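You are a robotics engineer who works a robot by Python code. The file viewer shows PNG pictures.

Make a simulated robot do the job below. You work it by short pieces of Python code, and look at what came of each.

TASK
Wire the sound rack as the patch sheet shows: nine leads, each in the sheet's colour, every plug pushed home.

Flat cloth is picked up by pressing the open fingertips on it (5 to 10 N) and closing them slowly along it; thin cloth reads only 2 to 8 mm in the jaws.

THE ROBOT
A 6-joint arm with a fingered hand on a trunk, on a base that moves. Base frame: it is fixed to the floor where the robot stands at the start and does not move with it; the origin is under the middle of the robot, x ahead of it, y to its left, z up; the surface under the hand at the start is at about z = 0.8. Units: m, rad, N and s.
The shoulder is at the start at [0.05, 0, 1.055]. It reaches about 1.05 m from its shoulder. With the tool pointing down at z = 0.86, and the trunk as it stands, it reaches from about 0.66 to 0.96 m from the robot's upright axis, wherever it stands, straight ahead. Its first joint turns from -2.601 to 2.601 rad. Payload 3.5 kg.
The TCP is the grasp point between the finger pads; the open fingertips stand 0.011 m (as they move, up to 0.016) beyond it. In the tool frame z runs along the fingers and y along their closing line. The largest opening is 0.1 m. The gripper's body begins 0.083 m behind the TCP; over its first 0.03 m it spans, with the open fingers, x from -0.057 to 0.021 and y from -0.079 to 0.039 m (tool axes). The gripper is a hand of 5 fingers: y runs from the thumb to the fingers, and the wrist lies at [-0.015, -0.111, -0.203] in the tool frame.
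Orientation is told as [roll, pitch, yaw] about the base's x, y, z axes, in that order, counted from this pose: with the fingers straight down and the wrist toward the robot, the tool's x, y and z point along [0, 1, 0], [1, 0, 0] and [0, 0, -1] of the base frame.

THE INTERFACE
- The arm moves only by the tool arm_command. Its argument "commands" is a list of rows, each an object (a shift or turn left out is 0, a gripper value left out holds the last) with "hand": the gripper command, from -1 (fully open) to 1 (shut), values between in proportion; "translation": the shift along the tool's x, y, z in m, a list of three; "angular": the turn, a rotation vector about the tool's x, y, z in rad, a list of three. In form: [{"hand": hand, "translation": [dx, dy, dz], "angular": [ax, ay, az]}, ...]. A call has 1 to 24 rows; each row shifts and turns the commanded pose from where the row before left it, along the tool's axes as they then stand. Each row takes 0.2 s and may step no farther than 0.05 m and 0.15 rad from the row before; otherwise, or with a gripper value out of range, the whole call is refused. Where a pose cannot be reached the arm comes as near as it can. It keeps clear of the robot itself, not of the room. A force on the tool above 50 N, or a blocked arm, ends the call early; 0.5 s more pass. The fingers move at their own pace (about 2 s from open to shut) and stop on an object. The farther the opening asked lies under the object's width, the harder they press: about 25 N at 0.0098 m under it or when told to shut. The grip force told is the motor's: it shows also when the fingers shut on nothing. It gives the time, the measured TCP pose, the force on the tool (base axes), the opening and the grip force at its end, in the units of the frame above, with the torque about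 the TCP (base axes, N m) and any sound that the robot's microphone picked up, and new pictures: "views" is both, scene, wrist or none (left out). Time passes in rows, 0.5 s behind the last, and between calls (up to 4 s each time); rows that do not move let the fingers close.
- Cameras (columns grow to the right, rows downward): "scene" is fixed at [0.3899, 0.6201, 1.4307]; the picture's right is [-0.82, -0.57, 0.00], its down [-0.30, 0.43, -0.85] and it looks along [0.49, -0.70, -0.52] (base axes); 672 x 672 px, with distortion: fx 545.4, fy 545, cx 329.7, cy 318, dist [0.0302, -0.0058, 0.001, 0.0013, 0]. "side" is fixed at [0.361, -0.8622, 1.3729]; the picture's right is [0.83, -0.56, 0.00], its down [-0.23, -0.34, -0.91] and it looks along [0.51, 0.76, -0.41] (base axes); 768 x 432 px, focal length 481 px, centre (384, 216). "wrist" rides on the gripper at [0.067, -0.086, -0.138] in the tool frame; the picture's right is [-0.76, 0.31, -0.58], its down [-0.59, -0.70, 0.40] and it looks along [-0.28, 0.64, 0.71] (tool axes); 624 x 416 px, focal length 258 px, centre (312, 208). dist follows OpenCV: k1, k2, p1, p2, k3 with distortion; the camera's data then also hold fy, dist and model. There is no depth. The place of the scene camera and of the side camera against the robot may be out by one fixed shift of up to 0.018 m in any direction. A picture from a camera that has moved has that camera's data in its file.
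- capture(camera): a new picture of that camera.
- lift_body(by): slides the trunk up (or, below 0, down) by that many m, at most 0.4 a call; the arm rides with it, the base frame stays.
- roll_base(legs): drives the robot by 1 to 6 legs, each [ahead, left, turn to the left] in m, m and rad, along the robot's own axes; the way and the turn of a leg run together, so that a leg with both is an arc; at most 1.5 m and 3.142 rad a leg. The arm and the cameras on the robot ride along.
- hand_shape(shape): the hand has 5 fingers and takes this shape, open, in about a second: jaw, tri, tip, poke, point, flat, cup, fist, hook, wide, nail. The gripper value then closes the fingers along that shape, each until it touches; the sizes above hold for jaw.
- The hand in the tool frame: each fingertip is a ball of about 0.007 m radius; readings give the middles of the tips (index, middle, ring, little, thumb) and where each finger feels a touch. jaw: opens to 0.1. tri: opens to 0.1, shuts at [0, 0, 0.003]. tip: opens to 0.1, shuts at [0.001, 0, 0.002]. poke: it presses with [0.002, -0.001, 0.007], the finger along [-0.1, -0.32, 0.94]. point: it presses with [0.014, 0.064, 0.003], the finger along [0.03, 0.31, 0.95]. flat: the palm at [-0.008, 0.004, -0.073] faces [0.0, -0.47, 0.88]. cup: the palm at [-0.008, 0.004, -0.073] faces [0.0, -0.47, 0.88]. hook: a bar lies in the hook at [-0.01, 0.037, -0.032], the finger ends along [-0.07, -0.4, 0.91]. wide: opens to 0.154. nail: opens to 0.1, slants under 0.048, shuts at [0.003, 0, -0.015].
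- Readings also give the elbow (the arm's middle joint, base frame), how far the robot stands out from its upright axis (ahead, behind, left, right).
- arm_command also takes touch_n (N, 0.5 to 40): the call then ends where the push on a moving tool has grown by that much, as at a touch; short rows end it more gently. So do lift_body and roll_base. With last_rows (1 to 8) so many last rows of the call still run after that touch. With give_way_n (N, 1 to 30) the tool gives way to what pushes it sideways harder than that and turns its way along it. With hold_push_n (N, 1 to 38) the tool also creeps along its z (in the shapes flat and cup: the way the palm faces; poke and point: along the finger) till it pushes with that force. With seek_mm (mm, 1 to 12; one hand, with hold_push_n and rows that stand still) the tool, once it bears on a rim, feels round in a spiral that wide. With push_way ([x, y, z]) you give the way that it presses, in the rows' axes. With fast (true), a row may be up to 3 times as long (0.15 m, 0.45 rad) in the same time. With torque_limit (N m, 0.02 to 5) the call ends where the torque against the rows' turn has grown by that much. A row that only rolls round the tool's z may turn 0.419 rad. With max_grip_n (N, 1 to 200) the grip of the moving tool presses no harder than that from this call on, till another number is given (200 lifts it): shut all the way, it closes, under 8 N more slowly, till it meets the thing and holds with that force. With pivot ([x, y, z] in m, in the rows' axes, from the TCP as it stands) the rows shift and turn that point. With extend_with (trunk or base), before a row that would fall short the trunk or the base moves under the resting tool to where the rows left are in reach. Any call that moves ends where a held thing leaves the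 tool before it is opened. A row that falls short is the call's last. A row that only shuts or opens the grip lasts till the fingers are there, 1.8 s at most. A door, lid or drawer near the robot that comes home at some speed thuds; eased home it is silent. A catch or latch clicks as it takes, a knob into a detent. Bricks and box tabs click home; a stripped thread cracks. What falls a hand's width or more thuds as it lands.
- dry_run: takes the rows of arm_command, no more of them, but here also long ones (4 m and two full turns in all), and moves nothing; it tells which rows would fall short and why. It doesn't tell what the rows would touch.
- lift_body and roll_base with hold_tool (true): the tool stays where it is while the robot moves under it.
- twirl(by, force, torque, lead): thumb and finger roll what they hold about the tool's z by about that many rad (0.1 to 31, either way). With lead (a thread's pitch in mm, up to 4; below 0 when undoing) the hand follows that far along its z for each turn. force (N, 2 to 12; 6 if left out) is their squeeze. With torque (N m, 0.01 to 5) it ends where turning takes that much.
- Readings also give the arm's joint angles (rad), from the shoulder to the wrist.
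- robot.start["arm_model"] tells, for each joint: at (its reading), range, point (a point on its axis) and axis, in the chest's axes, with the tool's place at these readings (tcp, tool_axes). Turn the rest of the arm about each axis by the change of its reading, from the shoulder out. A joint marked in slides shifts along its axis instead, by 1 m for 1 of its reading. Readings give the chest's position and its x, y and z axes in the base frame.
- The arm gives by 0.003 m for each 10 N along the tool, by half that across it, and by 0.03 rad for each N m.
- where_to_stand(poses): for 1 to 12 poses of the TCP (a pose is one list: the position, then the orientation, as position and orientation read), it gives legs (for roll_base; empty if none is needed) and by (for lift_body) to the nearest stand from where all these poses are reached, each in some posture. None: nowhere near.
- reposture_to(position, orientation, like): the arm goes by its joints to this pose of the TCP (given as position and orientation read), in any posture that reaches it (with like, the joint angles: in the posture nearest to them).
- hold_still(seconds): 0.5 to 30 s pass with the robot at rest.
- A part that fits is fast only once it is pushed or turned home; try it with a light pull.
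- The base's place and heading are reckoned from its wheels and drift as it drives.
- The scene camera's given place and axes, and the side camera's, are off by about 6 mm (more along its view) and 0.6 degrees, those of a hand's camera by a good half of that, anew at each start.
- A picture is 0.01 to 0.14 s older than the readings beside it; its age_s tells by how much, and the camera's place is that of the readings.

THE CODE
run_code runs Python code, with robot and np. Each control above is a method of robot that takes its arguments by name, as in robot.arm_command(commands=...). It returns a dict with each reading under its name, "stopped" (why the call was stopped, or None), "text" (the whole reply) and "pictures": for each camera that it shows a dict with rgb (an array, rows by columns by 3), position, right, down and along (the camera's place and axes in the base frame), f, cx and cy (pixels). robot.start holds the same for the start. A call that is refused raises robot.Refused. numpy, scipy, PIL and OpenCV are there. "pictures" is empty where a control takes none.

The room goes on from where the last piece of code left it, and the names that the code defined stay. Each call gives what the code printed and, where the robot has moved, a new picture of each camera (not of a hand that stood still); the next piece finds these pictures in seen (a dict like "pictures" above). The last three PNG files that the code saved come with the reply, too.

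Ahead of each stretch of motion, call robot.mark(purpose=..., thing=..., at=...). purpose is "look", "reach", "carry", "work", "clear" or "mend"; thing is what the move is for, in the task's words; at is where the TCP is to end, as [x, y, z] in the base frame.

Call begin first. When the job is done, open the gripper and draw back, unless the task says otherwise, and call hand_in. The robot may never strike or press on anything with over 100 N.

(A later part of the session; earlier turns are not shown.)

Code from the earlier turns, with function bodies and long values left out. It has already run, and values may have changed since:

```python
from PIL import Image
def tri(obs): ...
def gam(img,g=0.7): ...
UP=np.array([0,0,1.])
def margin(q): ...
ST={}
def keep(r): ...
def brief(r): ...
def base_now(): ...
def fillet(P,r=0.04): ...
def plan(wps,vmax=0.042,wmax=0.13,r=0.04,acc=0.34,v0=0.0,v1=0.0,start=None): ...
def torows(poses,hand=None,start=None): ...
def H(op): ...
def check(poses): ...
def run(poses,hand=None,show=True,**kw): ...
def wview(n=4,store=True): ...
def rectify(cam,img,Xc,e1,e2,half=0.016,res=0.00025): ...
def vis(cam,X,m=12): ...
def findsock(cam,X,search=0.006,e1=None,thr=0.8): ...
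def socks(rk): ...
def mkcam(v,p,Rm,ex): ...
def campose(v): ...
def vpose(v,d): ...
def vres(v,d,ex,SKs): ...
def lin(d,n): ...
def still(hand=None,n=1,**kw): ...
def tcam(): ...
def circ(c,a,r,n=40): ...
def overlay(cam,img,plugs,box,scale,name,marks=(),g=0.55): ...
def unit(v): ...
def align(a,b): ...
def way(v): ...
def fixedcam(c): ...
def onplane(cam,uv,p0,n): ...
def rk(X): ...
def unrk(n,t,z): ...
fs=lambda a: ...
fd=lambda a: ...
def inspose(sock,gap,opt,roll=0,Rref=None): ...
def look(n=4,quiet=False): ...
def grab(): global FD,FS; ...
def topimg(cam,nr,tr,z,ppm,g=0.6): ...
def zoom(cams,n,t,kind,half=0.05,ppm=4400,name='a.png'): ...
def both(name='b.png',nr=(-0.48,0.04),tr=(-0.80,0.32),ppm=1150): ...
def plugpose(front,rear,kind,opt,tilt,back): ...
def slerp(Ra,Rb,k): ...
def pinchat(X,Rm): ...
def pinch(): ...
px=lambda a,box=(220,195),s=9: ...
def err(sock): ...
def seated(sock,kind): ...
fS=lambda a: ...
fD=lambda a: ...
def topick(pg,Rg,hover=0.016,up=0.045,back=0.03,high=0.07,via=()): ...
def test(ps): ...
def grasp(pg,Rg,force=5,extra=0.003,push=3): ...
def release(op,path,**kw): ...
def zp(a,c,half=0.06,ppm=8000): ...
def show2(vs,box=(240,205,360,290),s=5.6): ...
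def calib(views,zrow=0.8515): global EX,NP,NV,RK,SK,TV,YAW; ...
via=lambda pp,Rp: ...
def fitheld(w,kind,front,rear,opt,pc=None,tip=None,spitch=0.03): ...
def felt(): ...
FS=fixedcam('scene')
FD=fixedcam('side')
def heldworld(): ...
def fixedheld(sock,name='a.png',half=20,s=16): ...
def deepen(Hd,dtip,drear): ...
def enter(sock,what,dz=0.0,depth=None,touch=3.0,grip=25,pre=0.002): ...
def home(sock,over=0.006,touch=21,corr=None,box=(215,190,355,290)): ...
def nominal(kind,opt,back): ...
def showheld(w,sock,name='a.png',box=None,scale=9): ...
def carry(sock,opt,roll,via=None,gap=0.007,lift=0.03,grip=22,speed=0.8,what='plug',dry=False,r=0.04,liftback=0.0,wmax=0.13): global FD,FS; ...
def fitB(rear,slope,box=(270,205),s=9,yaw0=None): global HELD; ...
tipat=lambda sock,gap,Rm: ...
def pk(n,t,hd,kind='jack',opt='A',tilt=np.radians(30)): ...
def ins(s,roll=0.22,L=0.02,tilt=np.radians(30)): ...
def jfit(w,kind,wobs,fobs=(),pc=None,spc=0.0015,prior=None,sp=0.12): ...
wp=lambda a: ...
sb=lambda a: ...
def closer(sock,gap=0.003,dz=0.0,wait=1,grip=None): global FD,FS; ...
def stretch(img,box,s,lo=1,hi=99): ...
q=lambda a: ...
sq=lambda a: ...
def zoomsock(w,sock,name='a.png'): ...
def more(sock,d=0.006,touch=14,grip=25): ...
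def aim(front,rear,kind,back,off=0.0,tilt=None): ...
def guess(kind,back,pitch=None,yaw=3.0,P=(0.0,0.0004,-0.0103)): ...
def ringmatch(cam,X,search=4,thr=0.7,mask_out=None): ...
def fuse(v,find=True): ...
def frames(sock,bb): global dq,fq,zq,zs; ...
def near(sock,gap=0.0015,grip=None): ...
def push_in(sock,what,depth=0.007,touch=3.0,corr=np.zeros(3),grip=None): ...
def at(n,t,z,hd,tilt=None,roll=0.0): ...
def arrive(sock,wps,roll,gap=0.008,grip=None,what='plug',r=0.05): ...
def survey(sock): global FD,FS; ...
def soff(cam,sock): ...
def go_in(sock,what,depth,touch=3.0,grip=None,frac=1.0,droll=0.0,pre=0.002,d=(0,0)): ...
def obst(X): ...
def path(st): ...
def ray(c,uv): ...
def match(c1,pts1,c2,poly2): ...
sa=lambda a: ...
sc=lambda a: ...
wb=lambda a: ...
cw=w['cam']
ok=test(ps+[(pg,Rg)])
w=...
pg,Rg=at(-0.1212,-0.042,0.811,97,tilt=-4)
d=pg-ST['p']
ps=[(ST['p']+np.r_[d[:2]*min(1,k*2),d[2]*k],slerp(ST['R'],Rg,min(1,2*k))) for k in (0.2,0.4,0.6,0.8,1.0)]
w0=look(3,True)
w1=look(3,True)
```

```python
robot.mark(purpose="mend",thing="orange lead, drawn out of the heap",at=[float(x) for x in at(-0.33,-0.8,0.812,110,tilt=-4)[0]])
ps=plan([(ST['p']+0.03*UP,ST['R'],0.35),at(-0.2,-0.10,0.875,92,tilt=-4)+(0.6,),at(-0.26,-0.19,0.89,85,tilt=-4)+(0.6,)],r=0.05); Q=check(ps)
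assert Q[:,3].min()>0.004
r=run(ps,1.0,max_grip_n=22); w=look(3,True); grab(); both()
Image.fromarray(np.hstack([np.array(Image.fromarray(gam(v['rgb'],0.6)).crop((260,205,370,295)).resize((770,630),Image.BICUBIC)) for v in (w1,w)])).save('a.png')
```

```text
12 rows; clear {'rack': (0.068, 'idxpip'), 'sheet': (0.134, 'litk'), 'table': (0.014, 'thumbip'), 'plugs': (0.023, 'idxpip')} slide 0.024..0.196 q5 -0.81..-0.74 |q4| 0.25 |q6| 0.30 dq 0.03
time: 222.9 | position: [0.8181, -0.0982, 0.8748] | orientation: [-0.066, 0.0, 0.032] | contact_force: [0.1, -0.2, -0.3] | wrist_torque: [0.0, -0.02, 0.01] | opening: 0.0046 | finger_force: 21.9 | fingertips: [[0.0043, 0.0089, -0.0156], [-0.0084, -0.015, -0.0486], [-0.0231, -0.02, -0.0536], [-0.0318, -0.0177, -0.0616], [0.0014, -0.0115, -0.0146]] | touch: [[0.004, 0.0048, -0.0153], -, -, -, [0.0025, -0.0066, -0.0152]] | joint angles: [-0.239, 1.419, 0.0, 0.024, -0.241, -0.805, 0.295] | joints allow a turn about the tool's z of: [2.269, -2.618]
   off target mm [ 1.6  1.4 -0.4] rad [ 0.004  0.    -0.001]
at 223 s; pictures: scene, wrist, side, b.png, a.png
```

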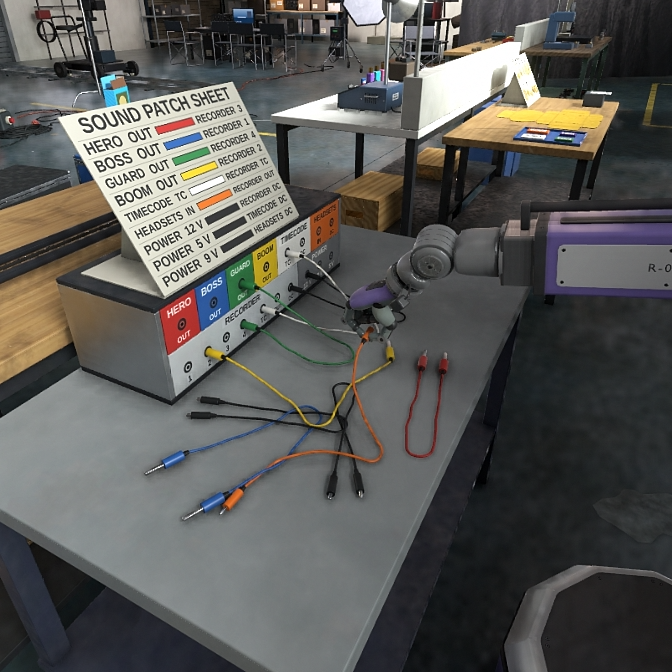

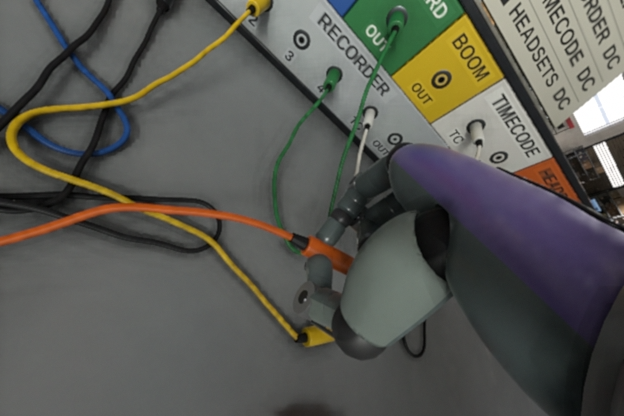

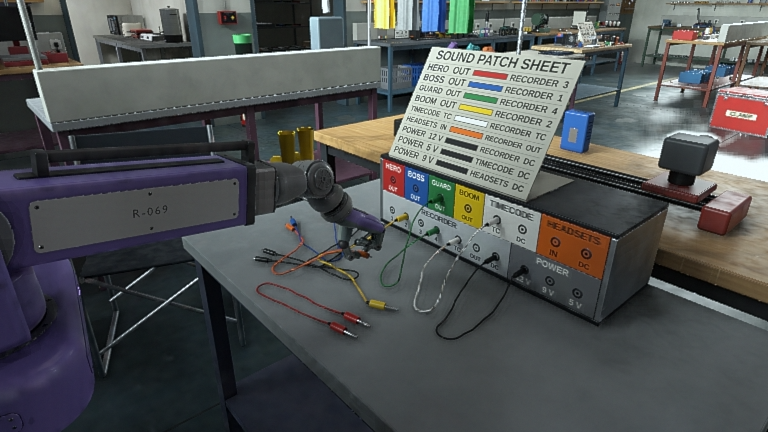

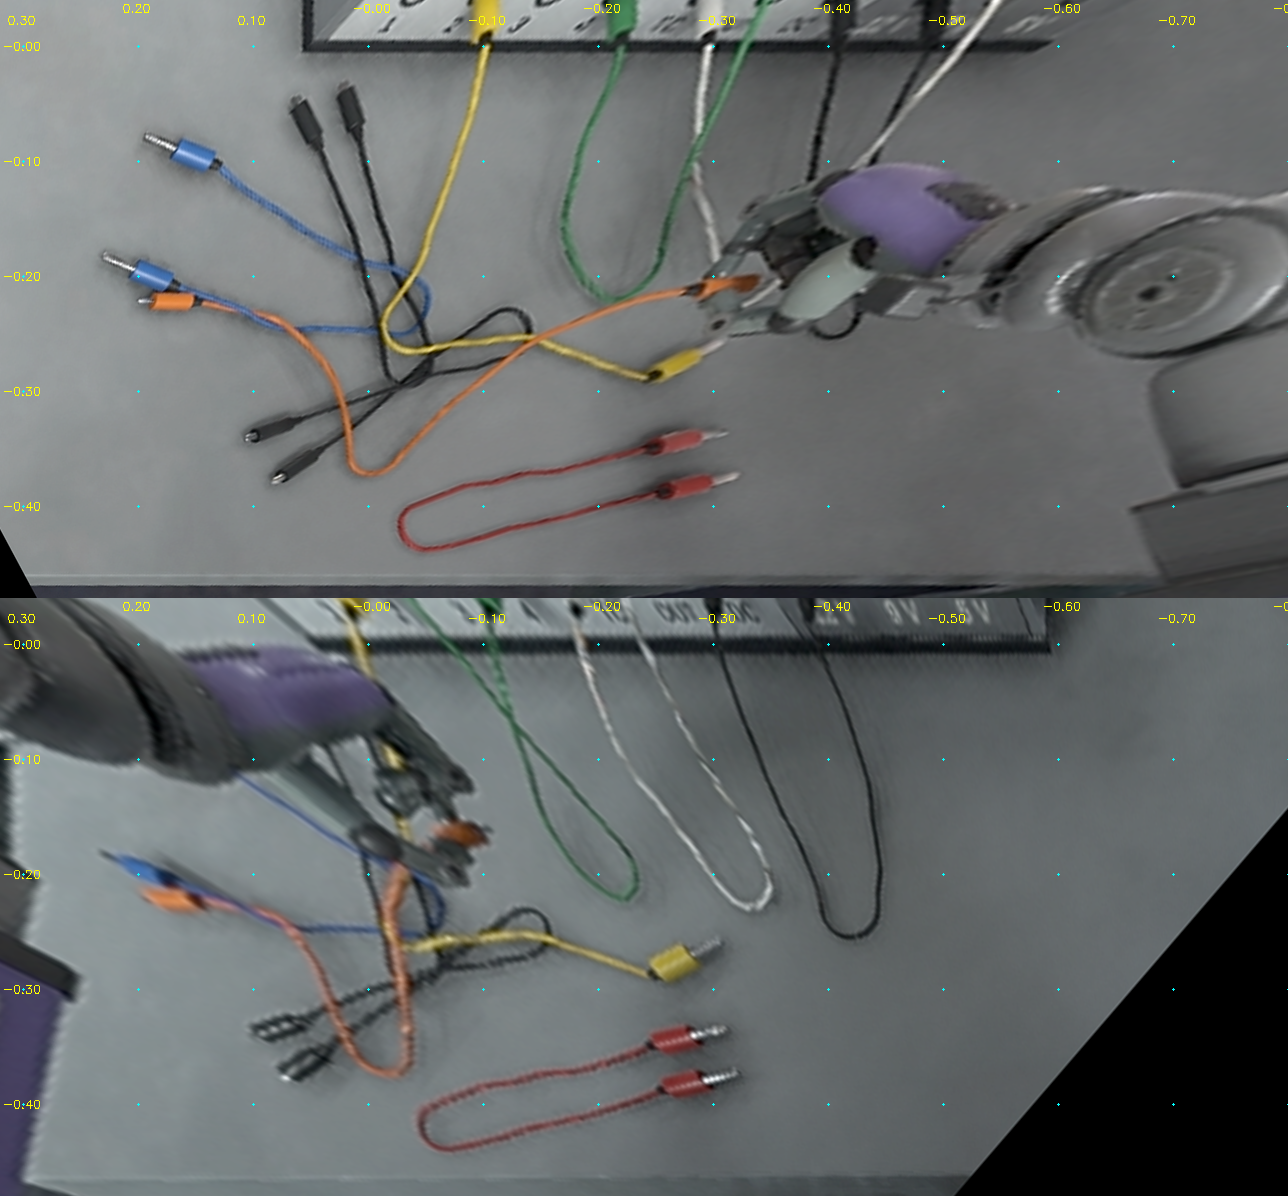

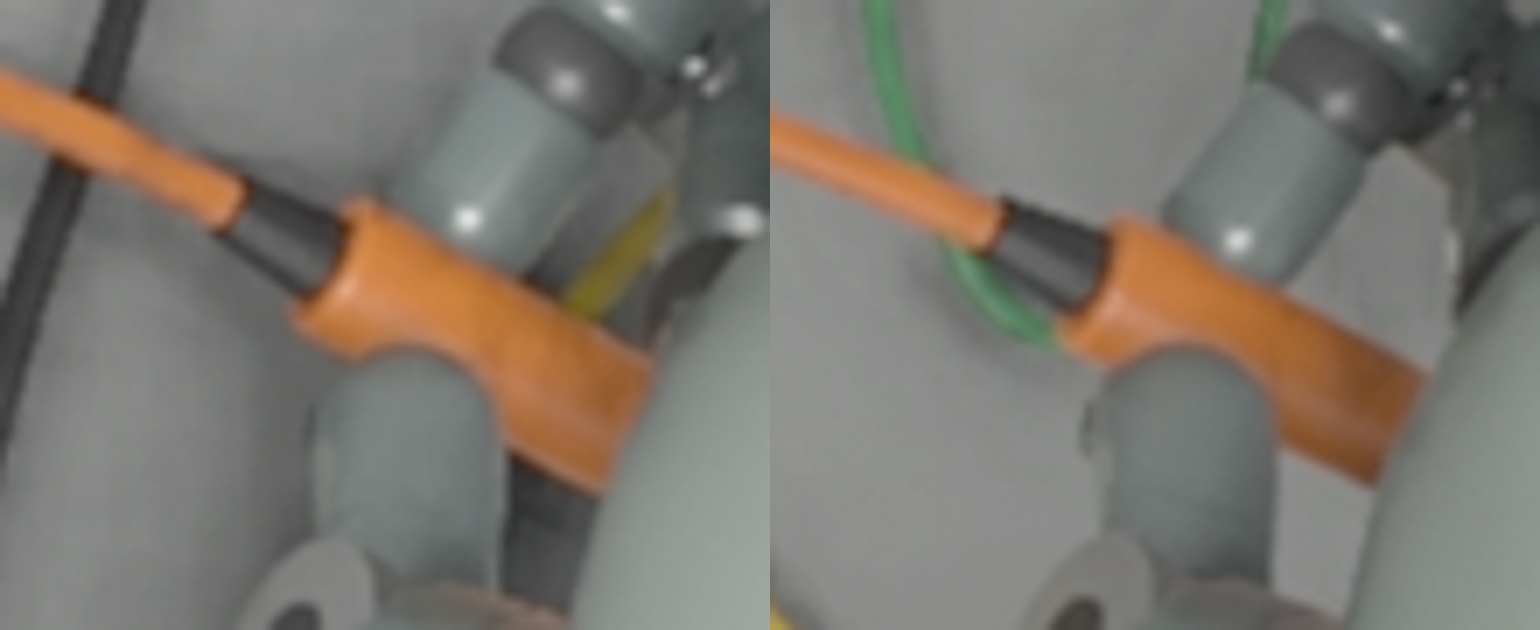

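```python
ps=plan([at(-0.255,-0.30,0.94,80,tilt=-4)+(0.6,),at(-0.28,-0.47,1.02,75,tilt=-8)+(0.6,)],r=0.05); Q=check(ps)
assert Q[:,3].min()>0.004
r=run(ps,1.0,max_grip_n=22); w=look(3,True); grab(); both()
Image.fromarray(gam(FS['rgb'],0.8)).crop((140,280,440,530)).resize((1500,1250),Image.LANCZOS).save('a.png')
```

```text
14 rows; clear {'rack': (0.202, 'idxpip'), 'sheet': (0.21, 'idxpip'), 'table': (0.087, 'thumbip'), 'plugs': (0.155, 'idxpip')} slide 0.021..0.040 q5 -1.02..-0.81 |q4| 0.23 |q6| 0.28 dq 0.04
time: 226.6 | position: [0.831, -0.3837, 1.0069] | orientation: [-0.14, 0.001, -0.137] | contact_force: [-0.1, -0.1, -1.1] | wrist_torque: [-0.01, 0.0, 0.01] | opening: 0.0034 | finger_force: 22.4 | fingertips: [[0.0048, 0.0091, -0.016], [-0.0084, -0.015, -0.0486], [-0.0225, -0.0194, -0.0548], [-0.0318, -0.0177, -0.0616], [0.0006, -0.0107, -0.0152]] | touch: [[0.0044, 0.0055, -0.0152], -, -, -, [0.002, -0.0063, -0.0144]] | joint angles: [0.258, 1.679, 0.0, 0.04, -0.04, -1.021, -0.161] | joints allow a turn about the tool's z of: [2.094, -1.047]
   off target mm [ 1.7 -2.6  1.4] rad [-0.     0.001  0.005]
at 227 s; pictures: scene, wrist, side, b.png, a.png
```

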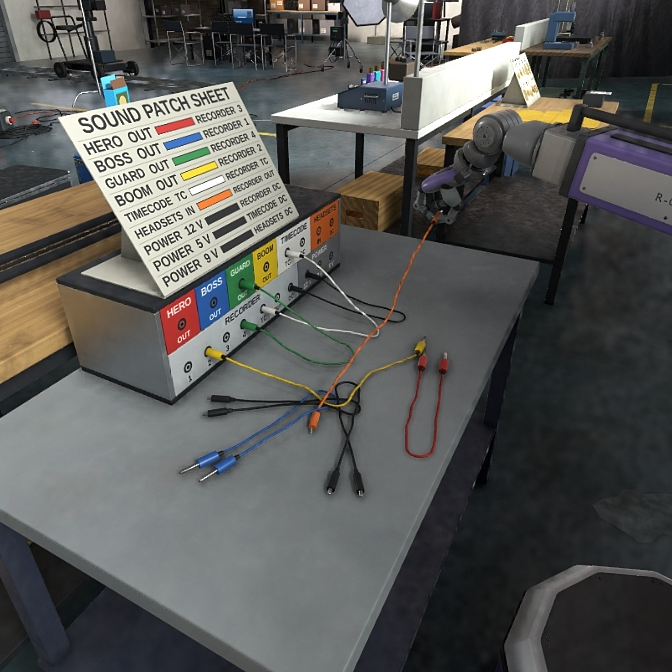

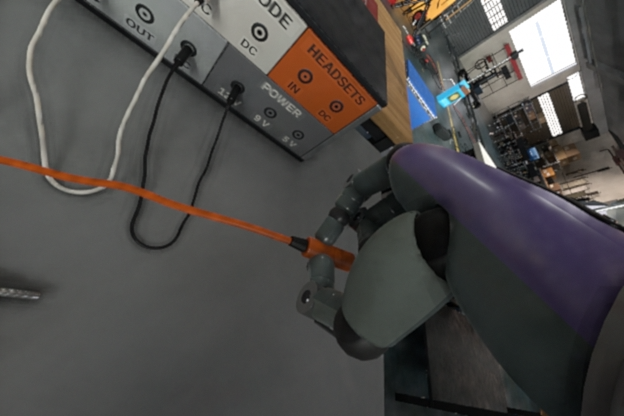

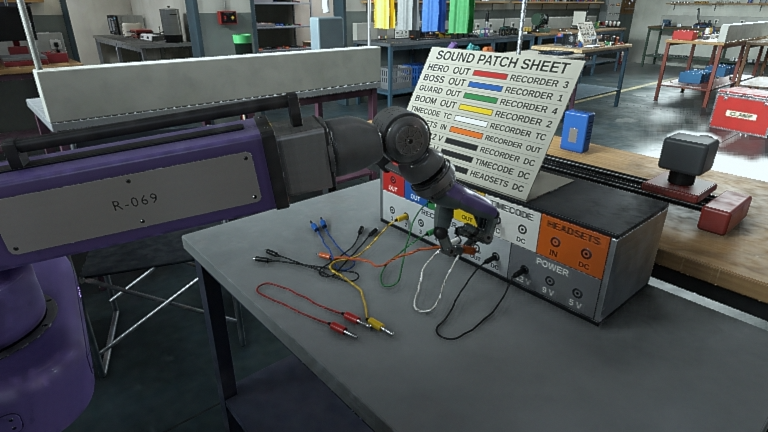

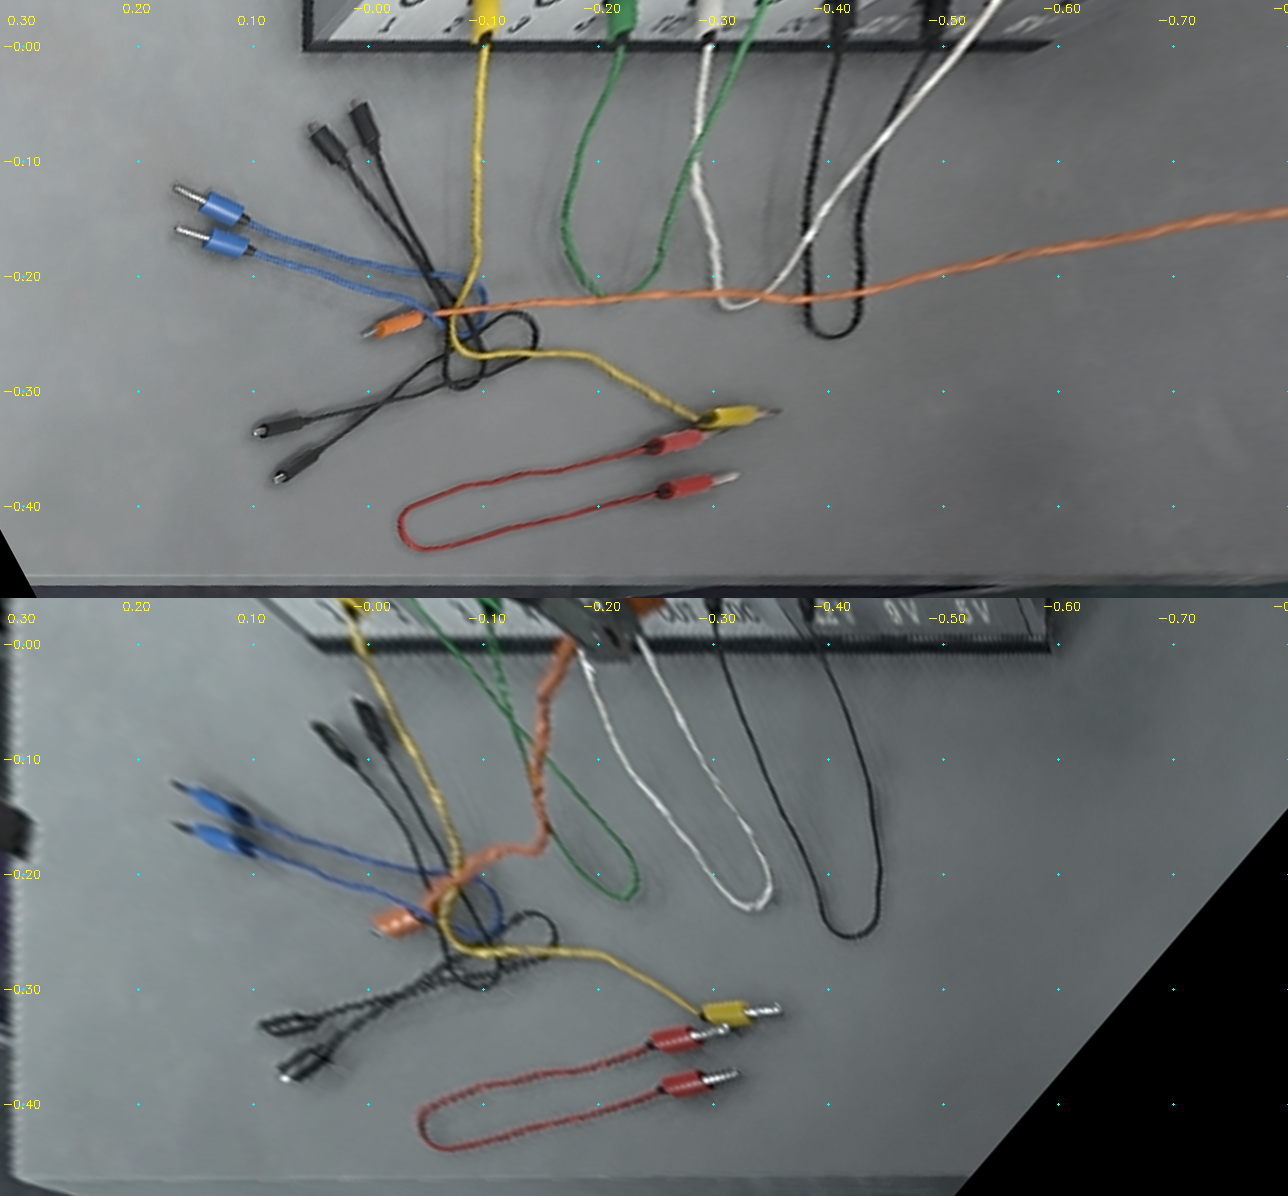

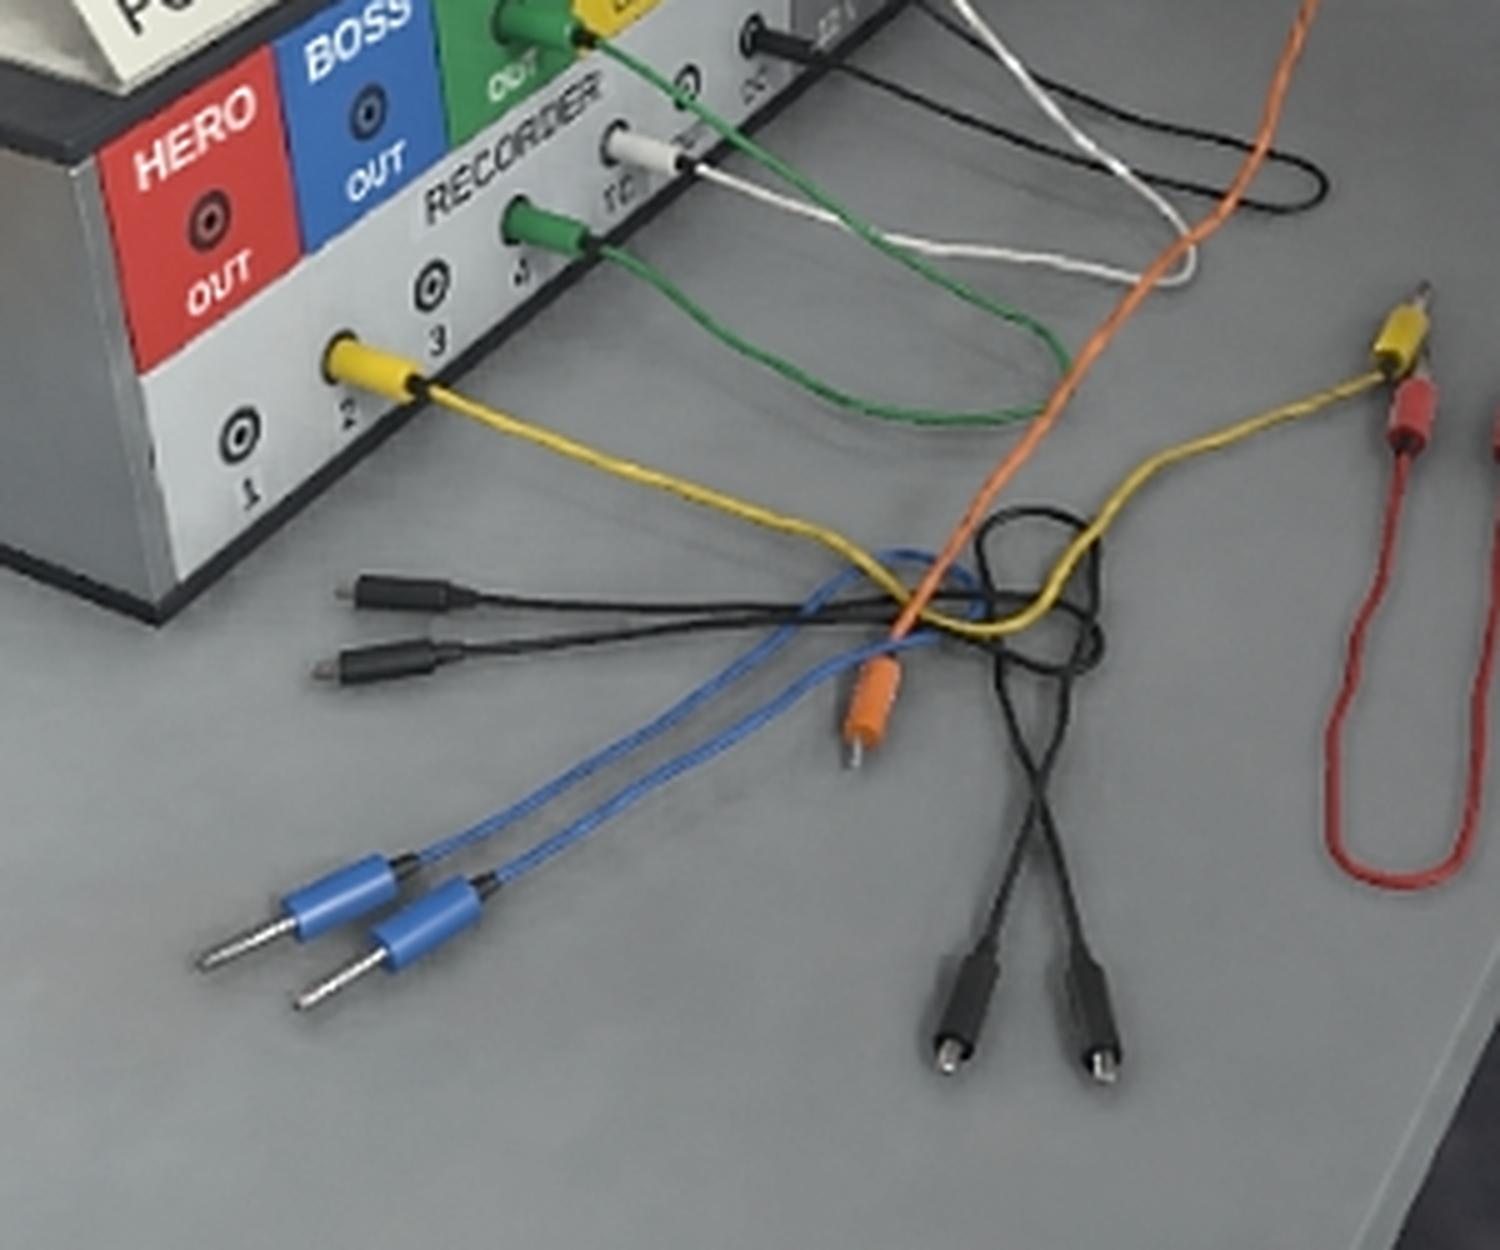

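```python
ps=plan([at(-0.245,-0.33,1.17,78,tilt=-18)+(0.7,),at(-0.22,-0.16,1.285,80,tilt=-28)+(0.7,),at(-0.21,-0.125,1.37,80,tilt=-30)+(0.5,)],r=0.08); ok=test(ps)
if ok:
    r=run(ps,1.0,max_grip_n=22); w=look(3,True); grab(); both()
    Image.fromarray(gam(FS['rgb'],0.8)).crop((140,280,440,530)).resize((1500,1250),Image.LANCZOS).save('a.png')
```

```text
20 rows; clear {'rack': (0.229, 'idxpip'), 'sheet': (0.237, 'idxpip'), 'table': (0.223, 'thumbip'), 'plugs': (0.238, 'idxpip')} slide 0.042..0.235 q5 -1.69..-1.04 |q4| 0.72 |q6| 0.15 dq 0.05
every row is in reach
time: 231.8 | position: [0.8572, -0.033, 1.3531] | orientation: [-0.519, -0.001, -0.058] | contact_force: [0.4, -0.4, 0.1] | wrist_torque: [0.0, 0.01, 0.04] | opening: 0.0031 | finger_force: 22.1 | fingertips: [[0.0037, 0.0091, -0.0157], [-0.0084, -0.015, -0.0486], [-0.0225, -0.0194, -0.0548], [-0.0318, -0.0177, -0.0616], [0.0033, -0.0112, -0.015]] | touch: [[0.0036, 0.0044, -0.015], -, -, -, [0.0035, -0.0055, -0.0127]] | joint angles: [-0.492, 2.142, 0.0, 0.23, -0.714, -1.682, 0.115] | joints allow a turn about the tool's z of: [1.047, -1.047]
   off target mm [-0.5  2.2 -5.3] rad [ 0.005 -0.001 -0.004]
at 233 s; pictures: scene, wrist, side, b.png, a.png
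```

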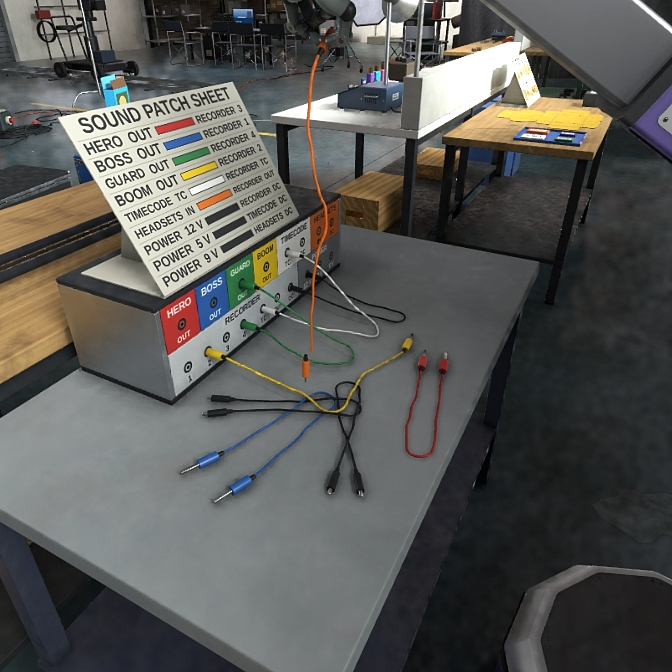

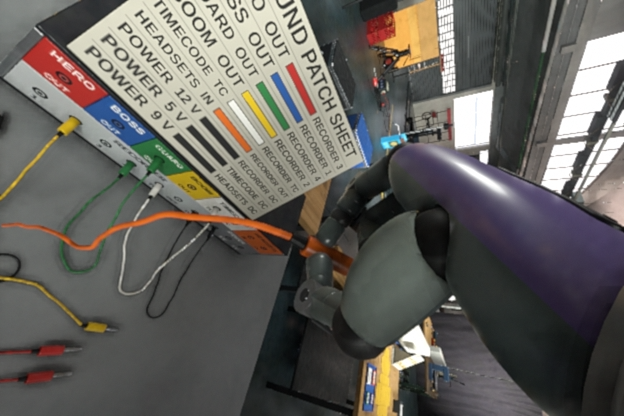

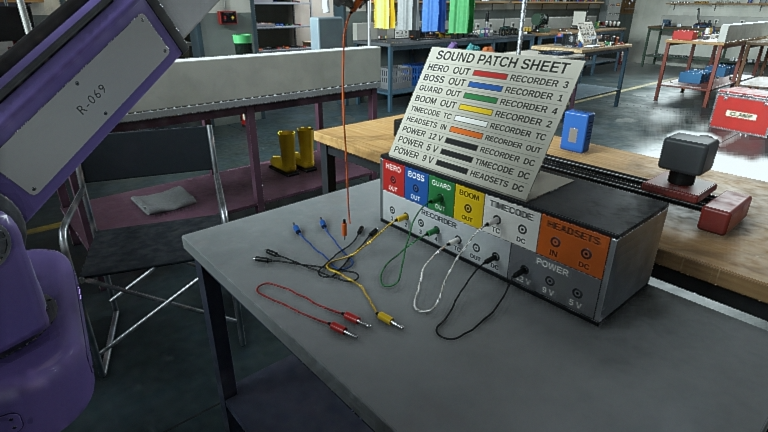

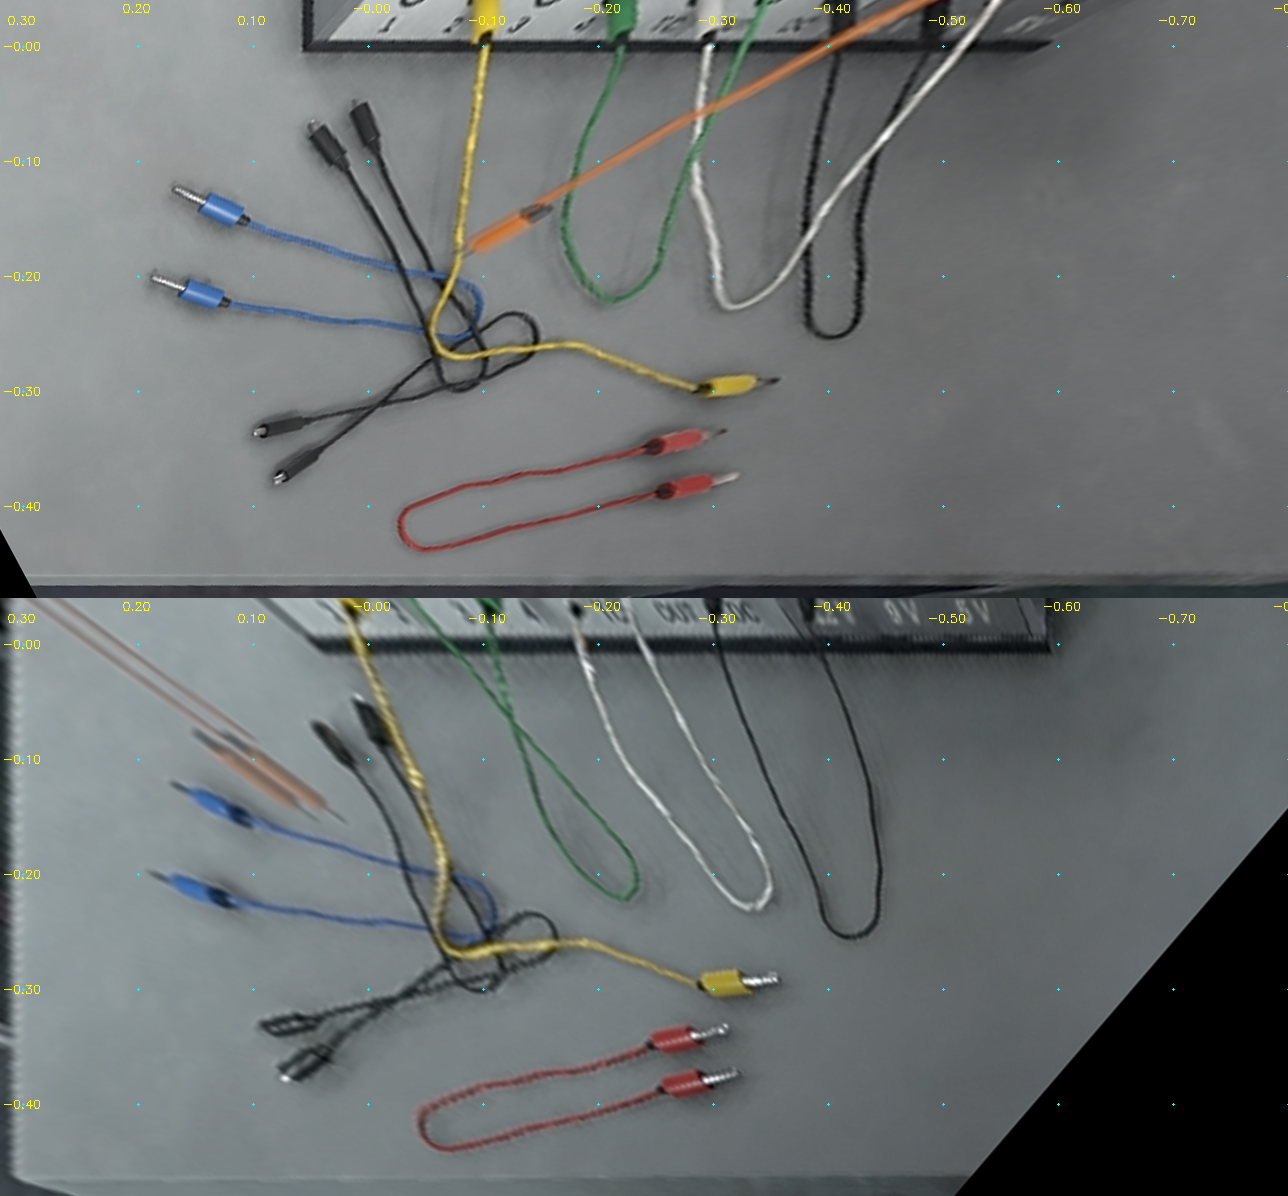

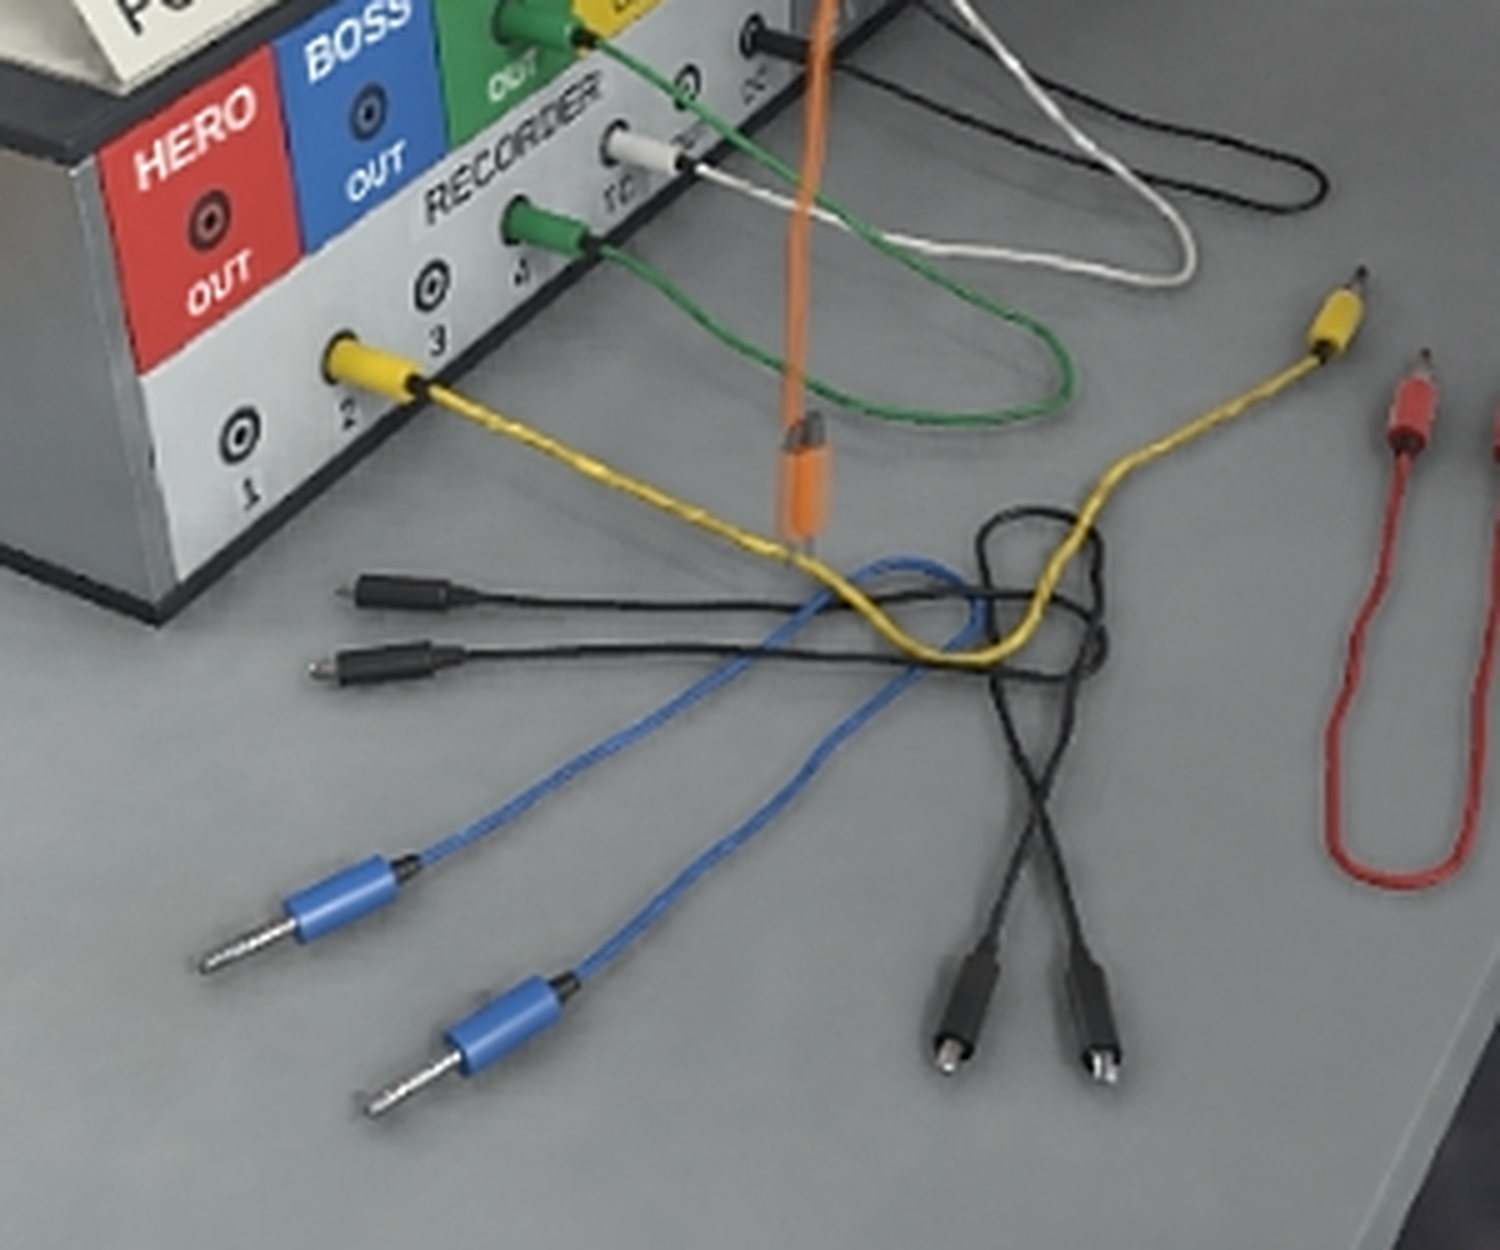

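```python
ps=plan([at(-0.29,-0.25,1.375,82,tilt=-28)+(0.65,),at(-0.335,-0.51,1.36,85,tilt=-26)+(0.65,),at(-0.335,-0.60,1.23,86,tilt=-20)+(0.6,),at(-0.325,-0.75,1.02,88,tilt=-10)+(0.7,),at(-0.315,-0.835,0.87,90,tilt=-3)+(0.7,),at(-0.315,-0.845,0.826,90,tilt=-2)+(0.4,)],r=0.08,acc=0.2); ok=test(ps)
if ok:
    r=run(ps,1.0,max_grip_n=22); w=look(3,True); grab(); both(tr=(-0.95,0.2))
```

```text
41 rows; clear {'rack': (0.309, 'idxpip'), 'sheet': (0.33, 'idxpip'), 'table': (0.02, 'thumbip'), 'plugs': (0.427, 'idxpip')} slide 0.102..0.289 q5 -1.68..-1.03 |q4| 0.71 |q6| 1.17 dq 0.06
every row is in reach
time: 246.8 | position: [0.8398, -0.7582, 0.8154] | orientation: [-0.035, 0.0, 0.122] | contact_force: [-0.2, -0.5, 0.0] | wrist_torque: [-0.01, 0.02, 0.0] | opening: 0.0025 | finger_force: 21.6 | fingertips: [[0.0038, 0.0091, -0.0151], [-0.0084, -0.015, -0.0486], [-0.0225, -0.0194, -0.0548], [-0.0318, -0.0177, -0.0616], [0.0037, -0.01, -0.0149]] | touch: [[-0.0005, 0.0056, -0.0103], -, -, -, [0.0009, -0.0053, -0.0102]] | joint angles: [0.827, 1.395, 0.0, 0.286, 0.581, -1.04, -1.175] | joints allow a turn about the tool's z of: [2.269, -0.349]
   off target mm [-0.8 -2.3  4.3] rad [-0.    -0.     0.002]
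at 248 s; pictures: scene, wrist, side, b.png
```

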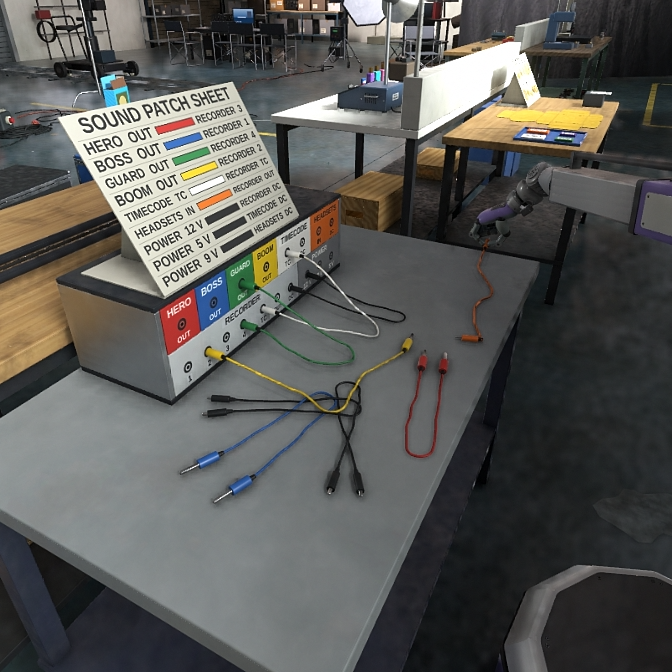

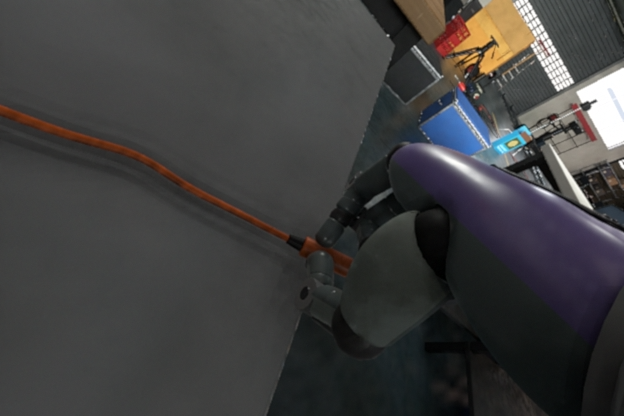

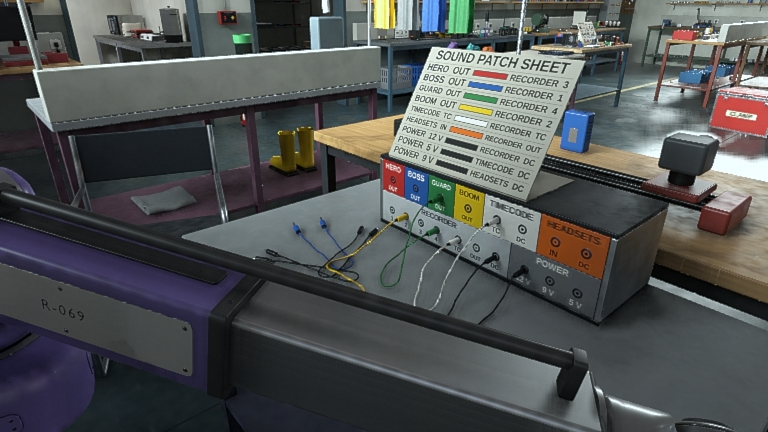

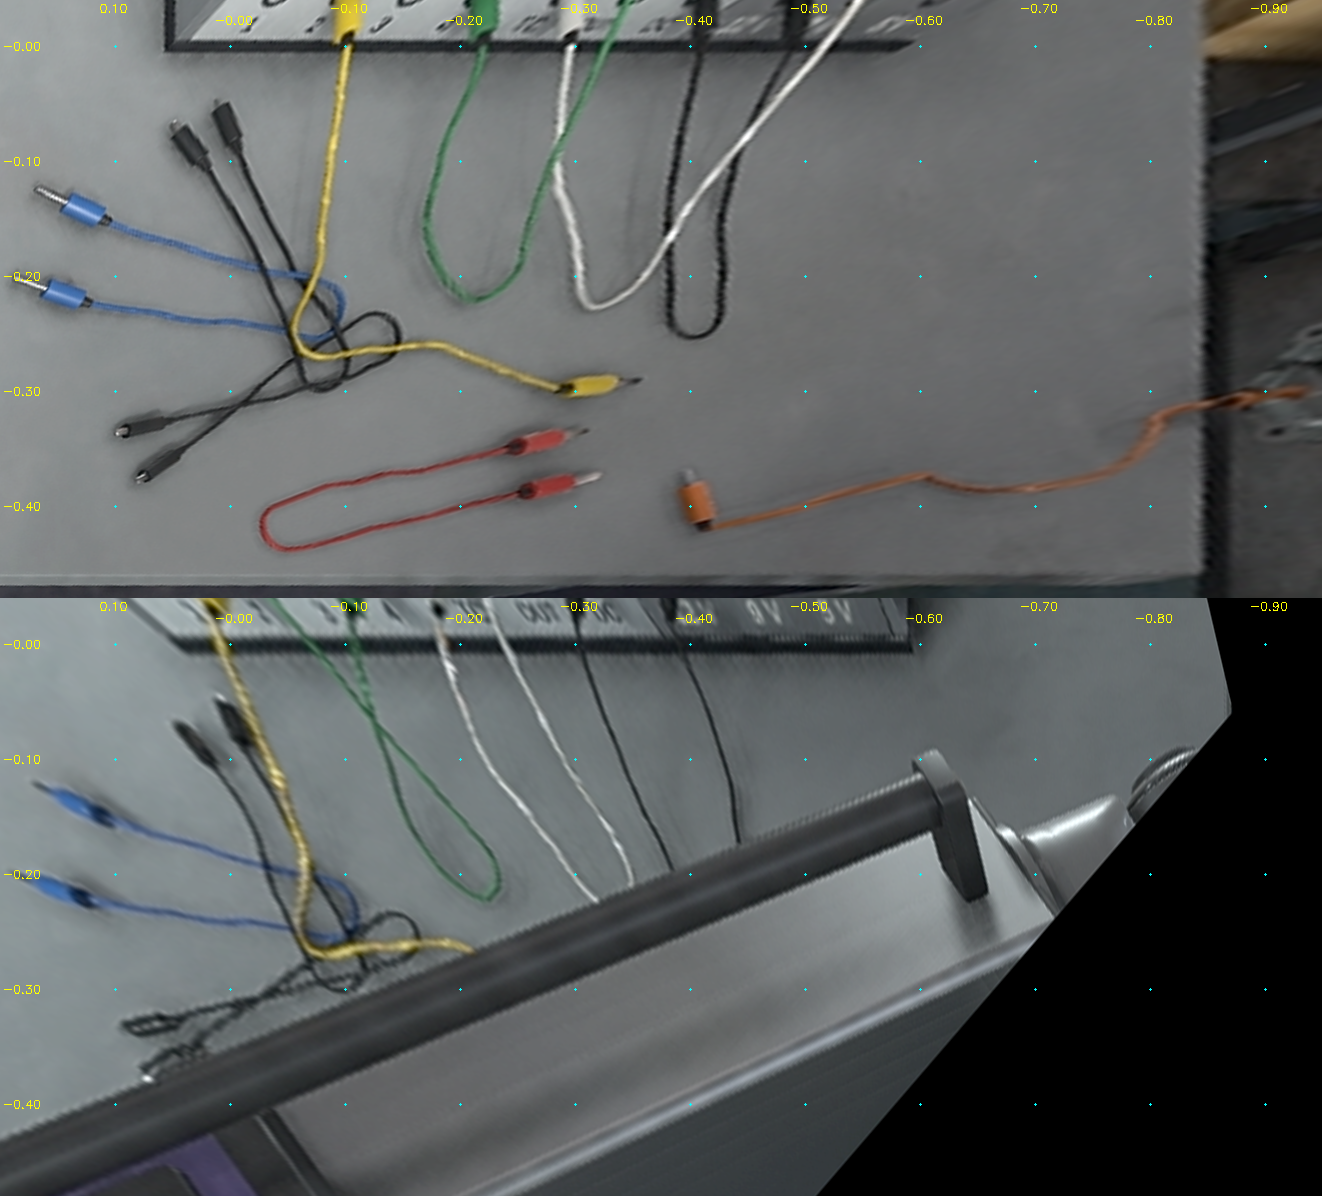

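```python
pd,Rd=at(-0.32,-0.775,0.81,90,tilt=-2)
ps=plan([(pd+0.013*UP,Rd,0.6)]); r=run(ps,1.0,max_grip_n=22)
if not r['stopped']:
    d=pd[2]-0.002-ST['p'][2]; r=run(lin([0,0,d],4),1.0,touch_n=1.5); print(rk(pinch()))
grab(); w=look(3,True); both(tr=(-0.95,0.2))
```

```text
time: 249.6 | position: [0.8283, -0.6863, 0.8079] | orientation: [-0.038, 0.002, 0.121] | contact_force: [0.5, 0.0, -0.2] | wrist_torque: [0.03, 0.0, -0.01] | opening: 0.0025 | finger_force: 22.1 | fingertips: [[0.0038, 0.0091, -0.0151], [-0.0084, -0.015, -0.0486], [-0.0225, -0.0194, -0.0548], [-0.0318, -0.0177, -0.0616], [0.0015, -0.0104, -0.0148]] | touch: [[-0.0001, 0.006, -0.0108], -, -, -, [0.002, -0.0051, -0.0098]] | joint angles: [0.771, 1.368, 0.0, 0.23, 0.571, -0.986, -1.136] | joints allow a turn about the tool's z of: [2.793, -0.873]
   off target mm [ 1.1  0.7 -0.2] rad [-0.003  0.002  0.001]
time: 251.0 | position: [0.8281, -0.6879, 0.7993] | orientation: [-0.038, 0.003, 0.122] | contact_force: [-0.2, 0.4, -0.7] | wrist_torque: [0.02, -0.02, 0.0] | opening: 0.0028 | finger_force: 22.4 | fingertips: [[0.0038, 0.0091, -0.0151], [-0.0084, -0.015, -0.0486], [-0.0225, -0.0194, -0.0548], [-0.0318, -0.0177, -0.0616], [0.0013, -0.0103, -0.016]] | touch: [[-0.0005, 0.0064, -0.0091], -, -, -, [0.0005, -0.005, -0.0109]] | joint angles: [0.771, 1.358, 0.0, 0.232, 0.576, -0.979, -1.143] | joints allow a turn about the tool's z of: [2.793, -0.873] | stopped in row 4: the force on the tool changed by as much as was asked; the commanded pose now lies on the row's line, as far along as the tool got
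   off target mm [-0.2 -1.6  6.2] rad [-0.     0.001  0.001]
[-0.3192 -0.7759  0.8142]
at 251 s; pictures: scene, wrist, side, b.png
```

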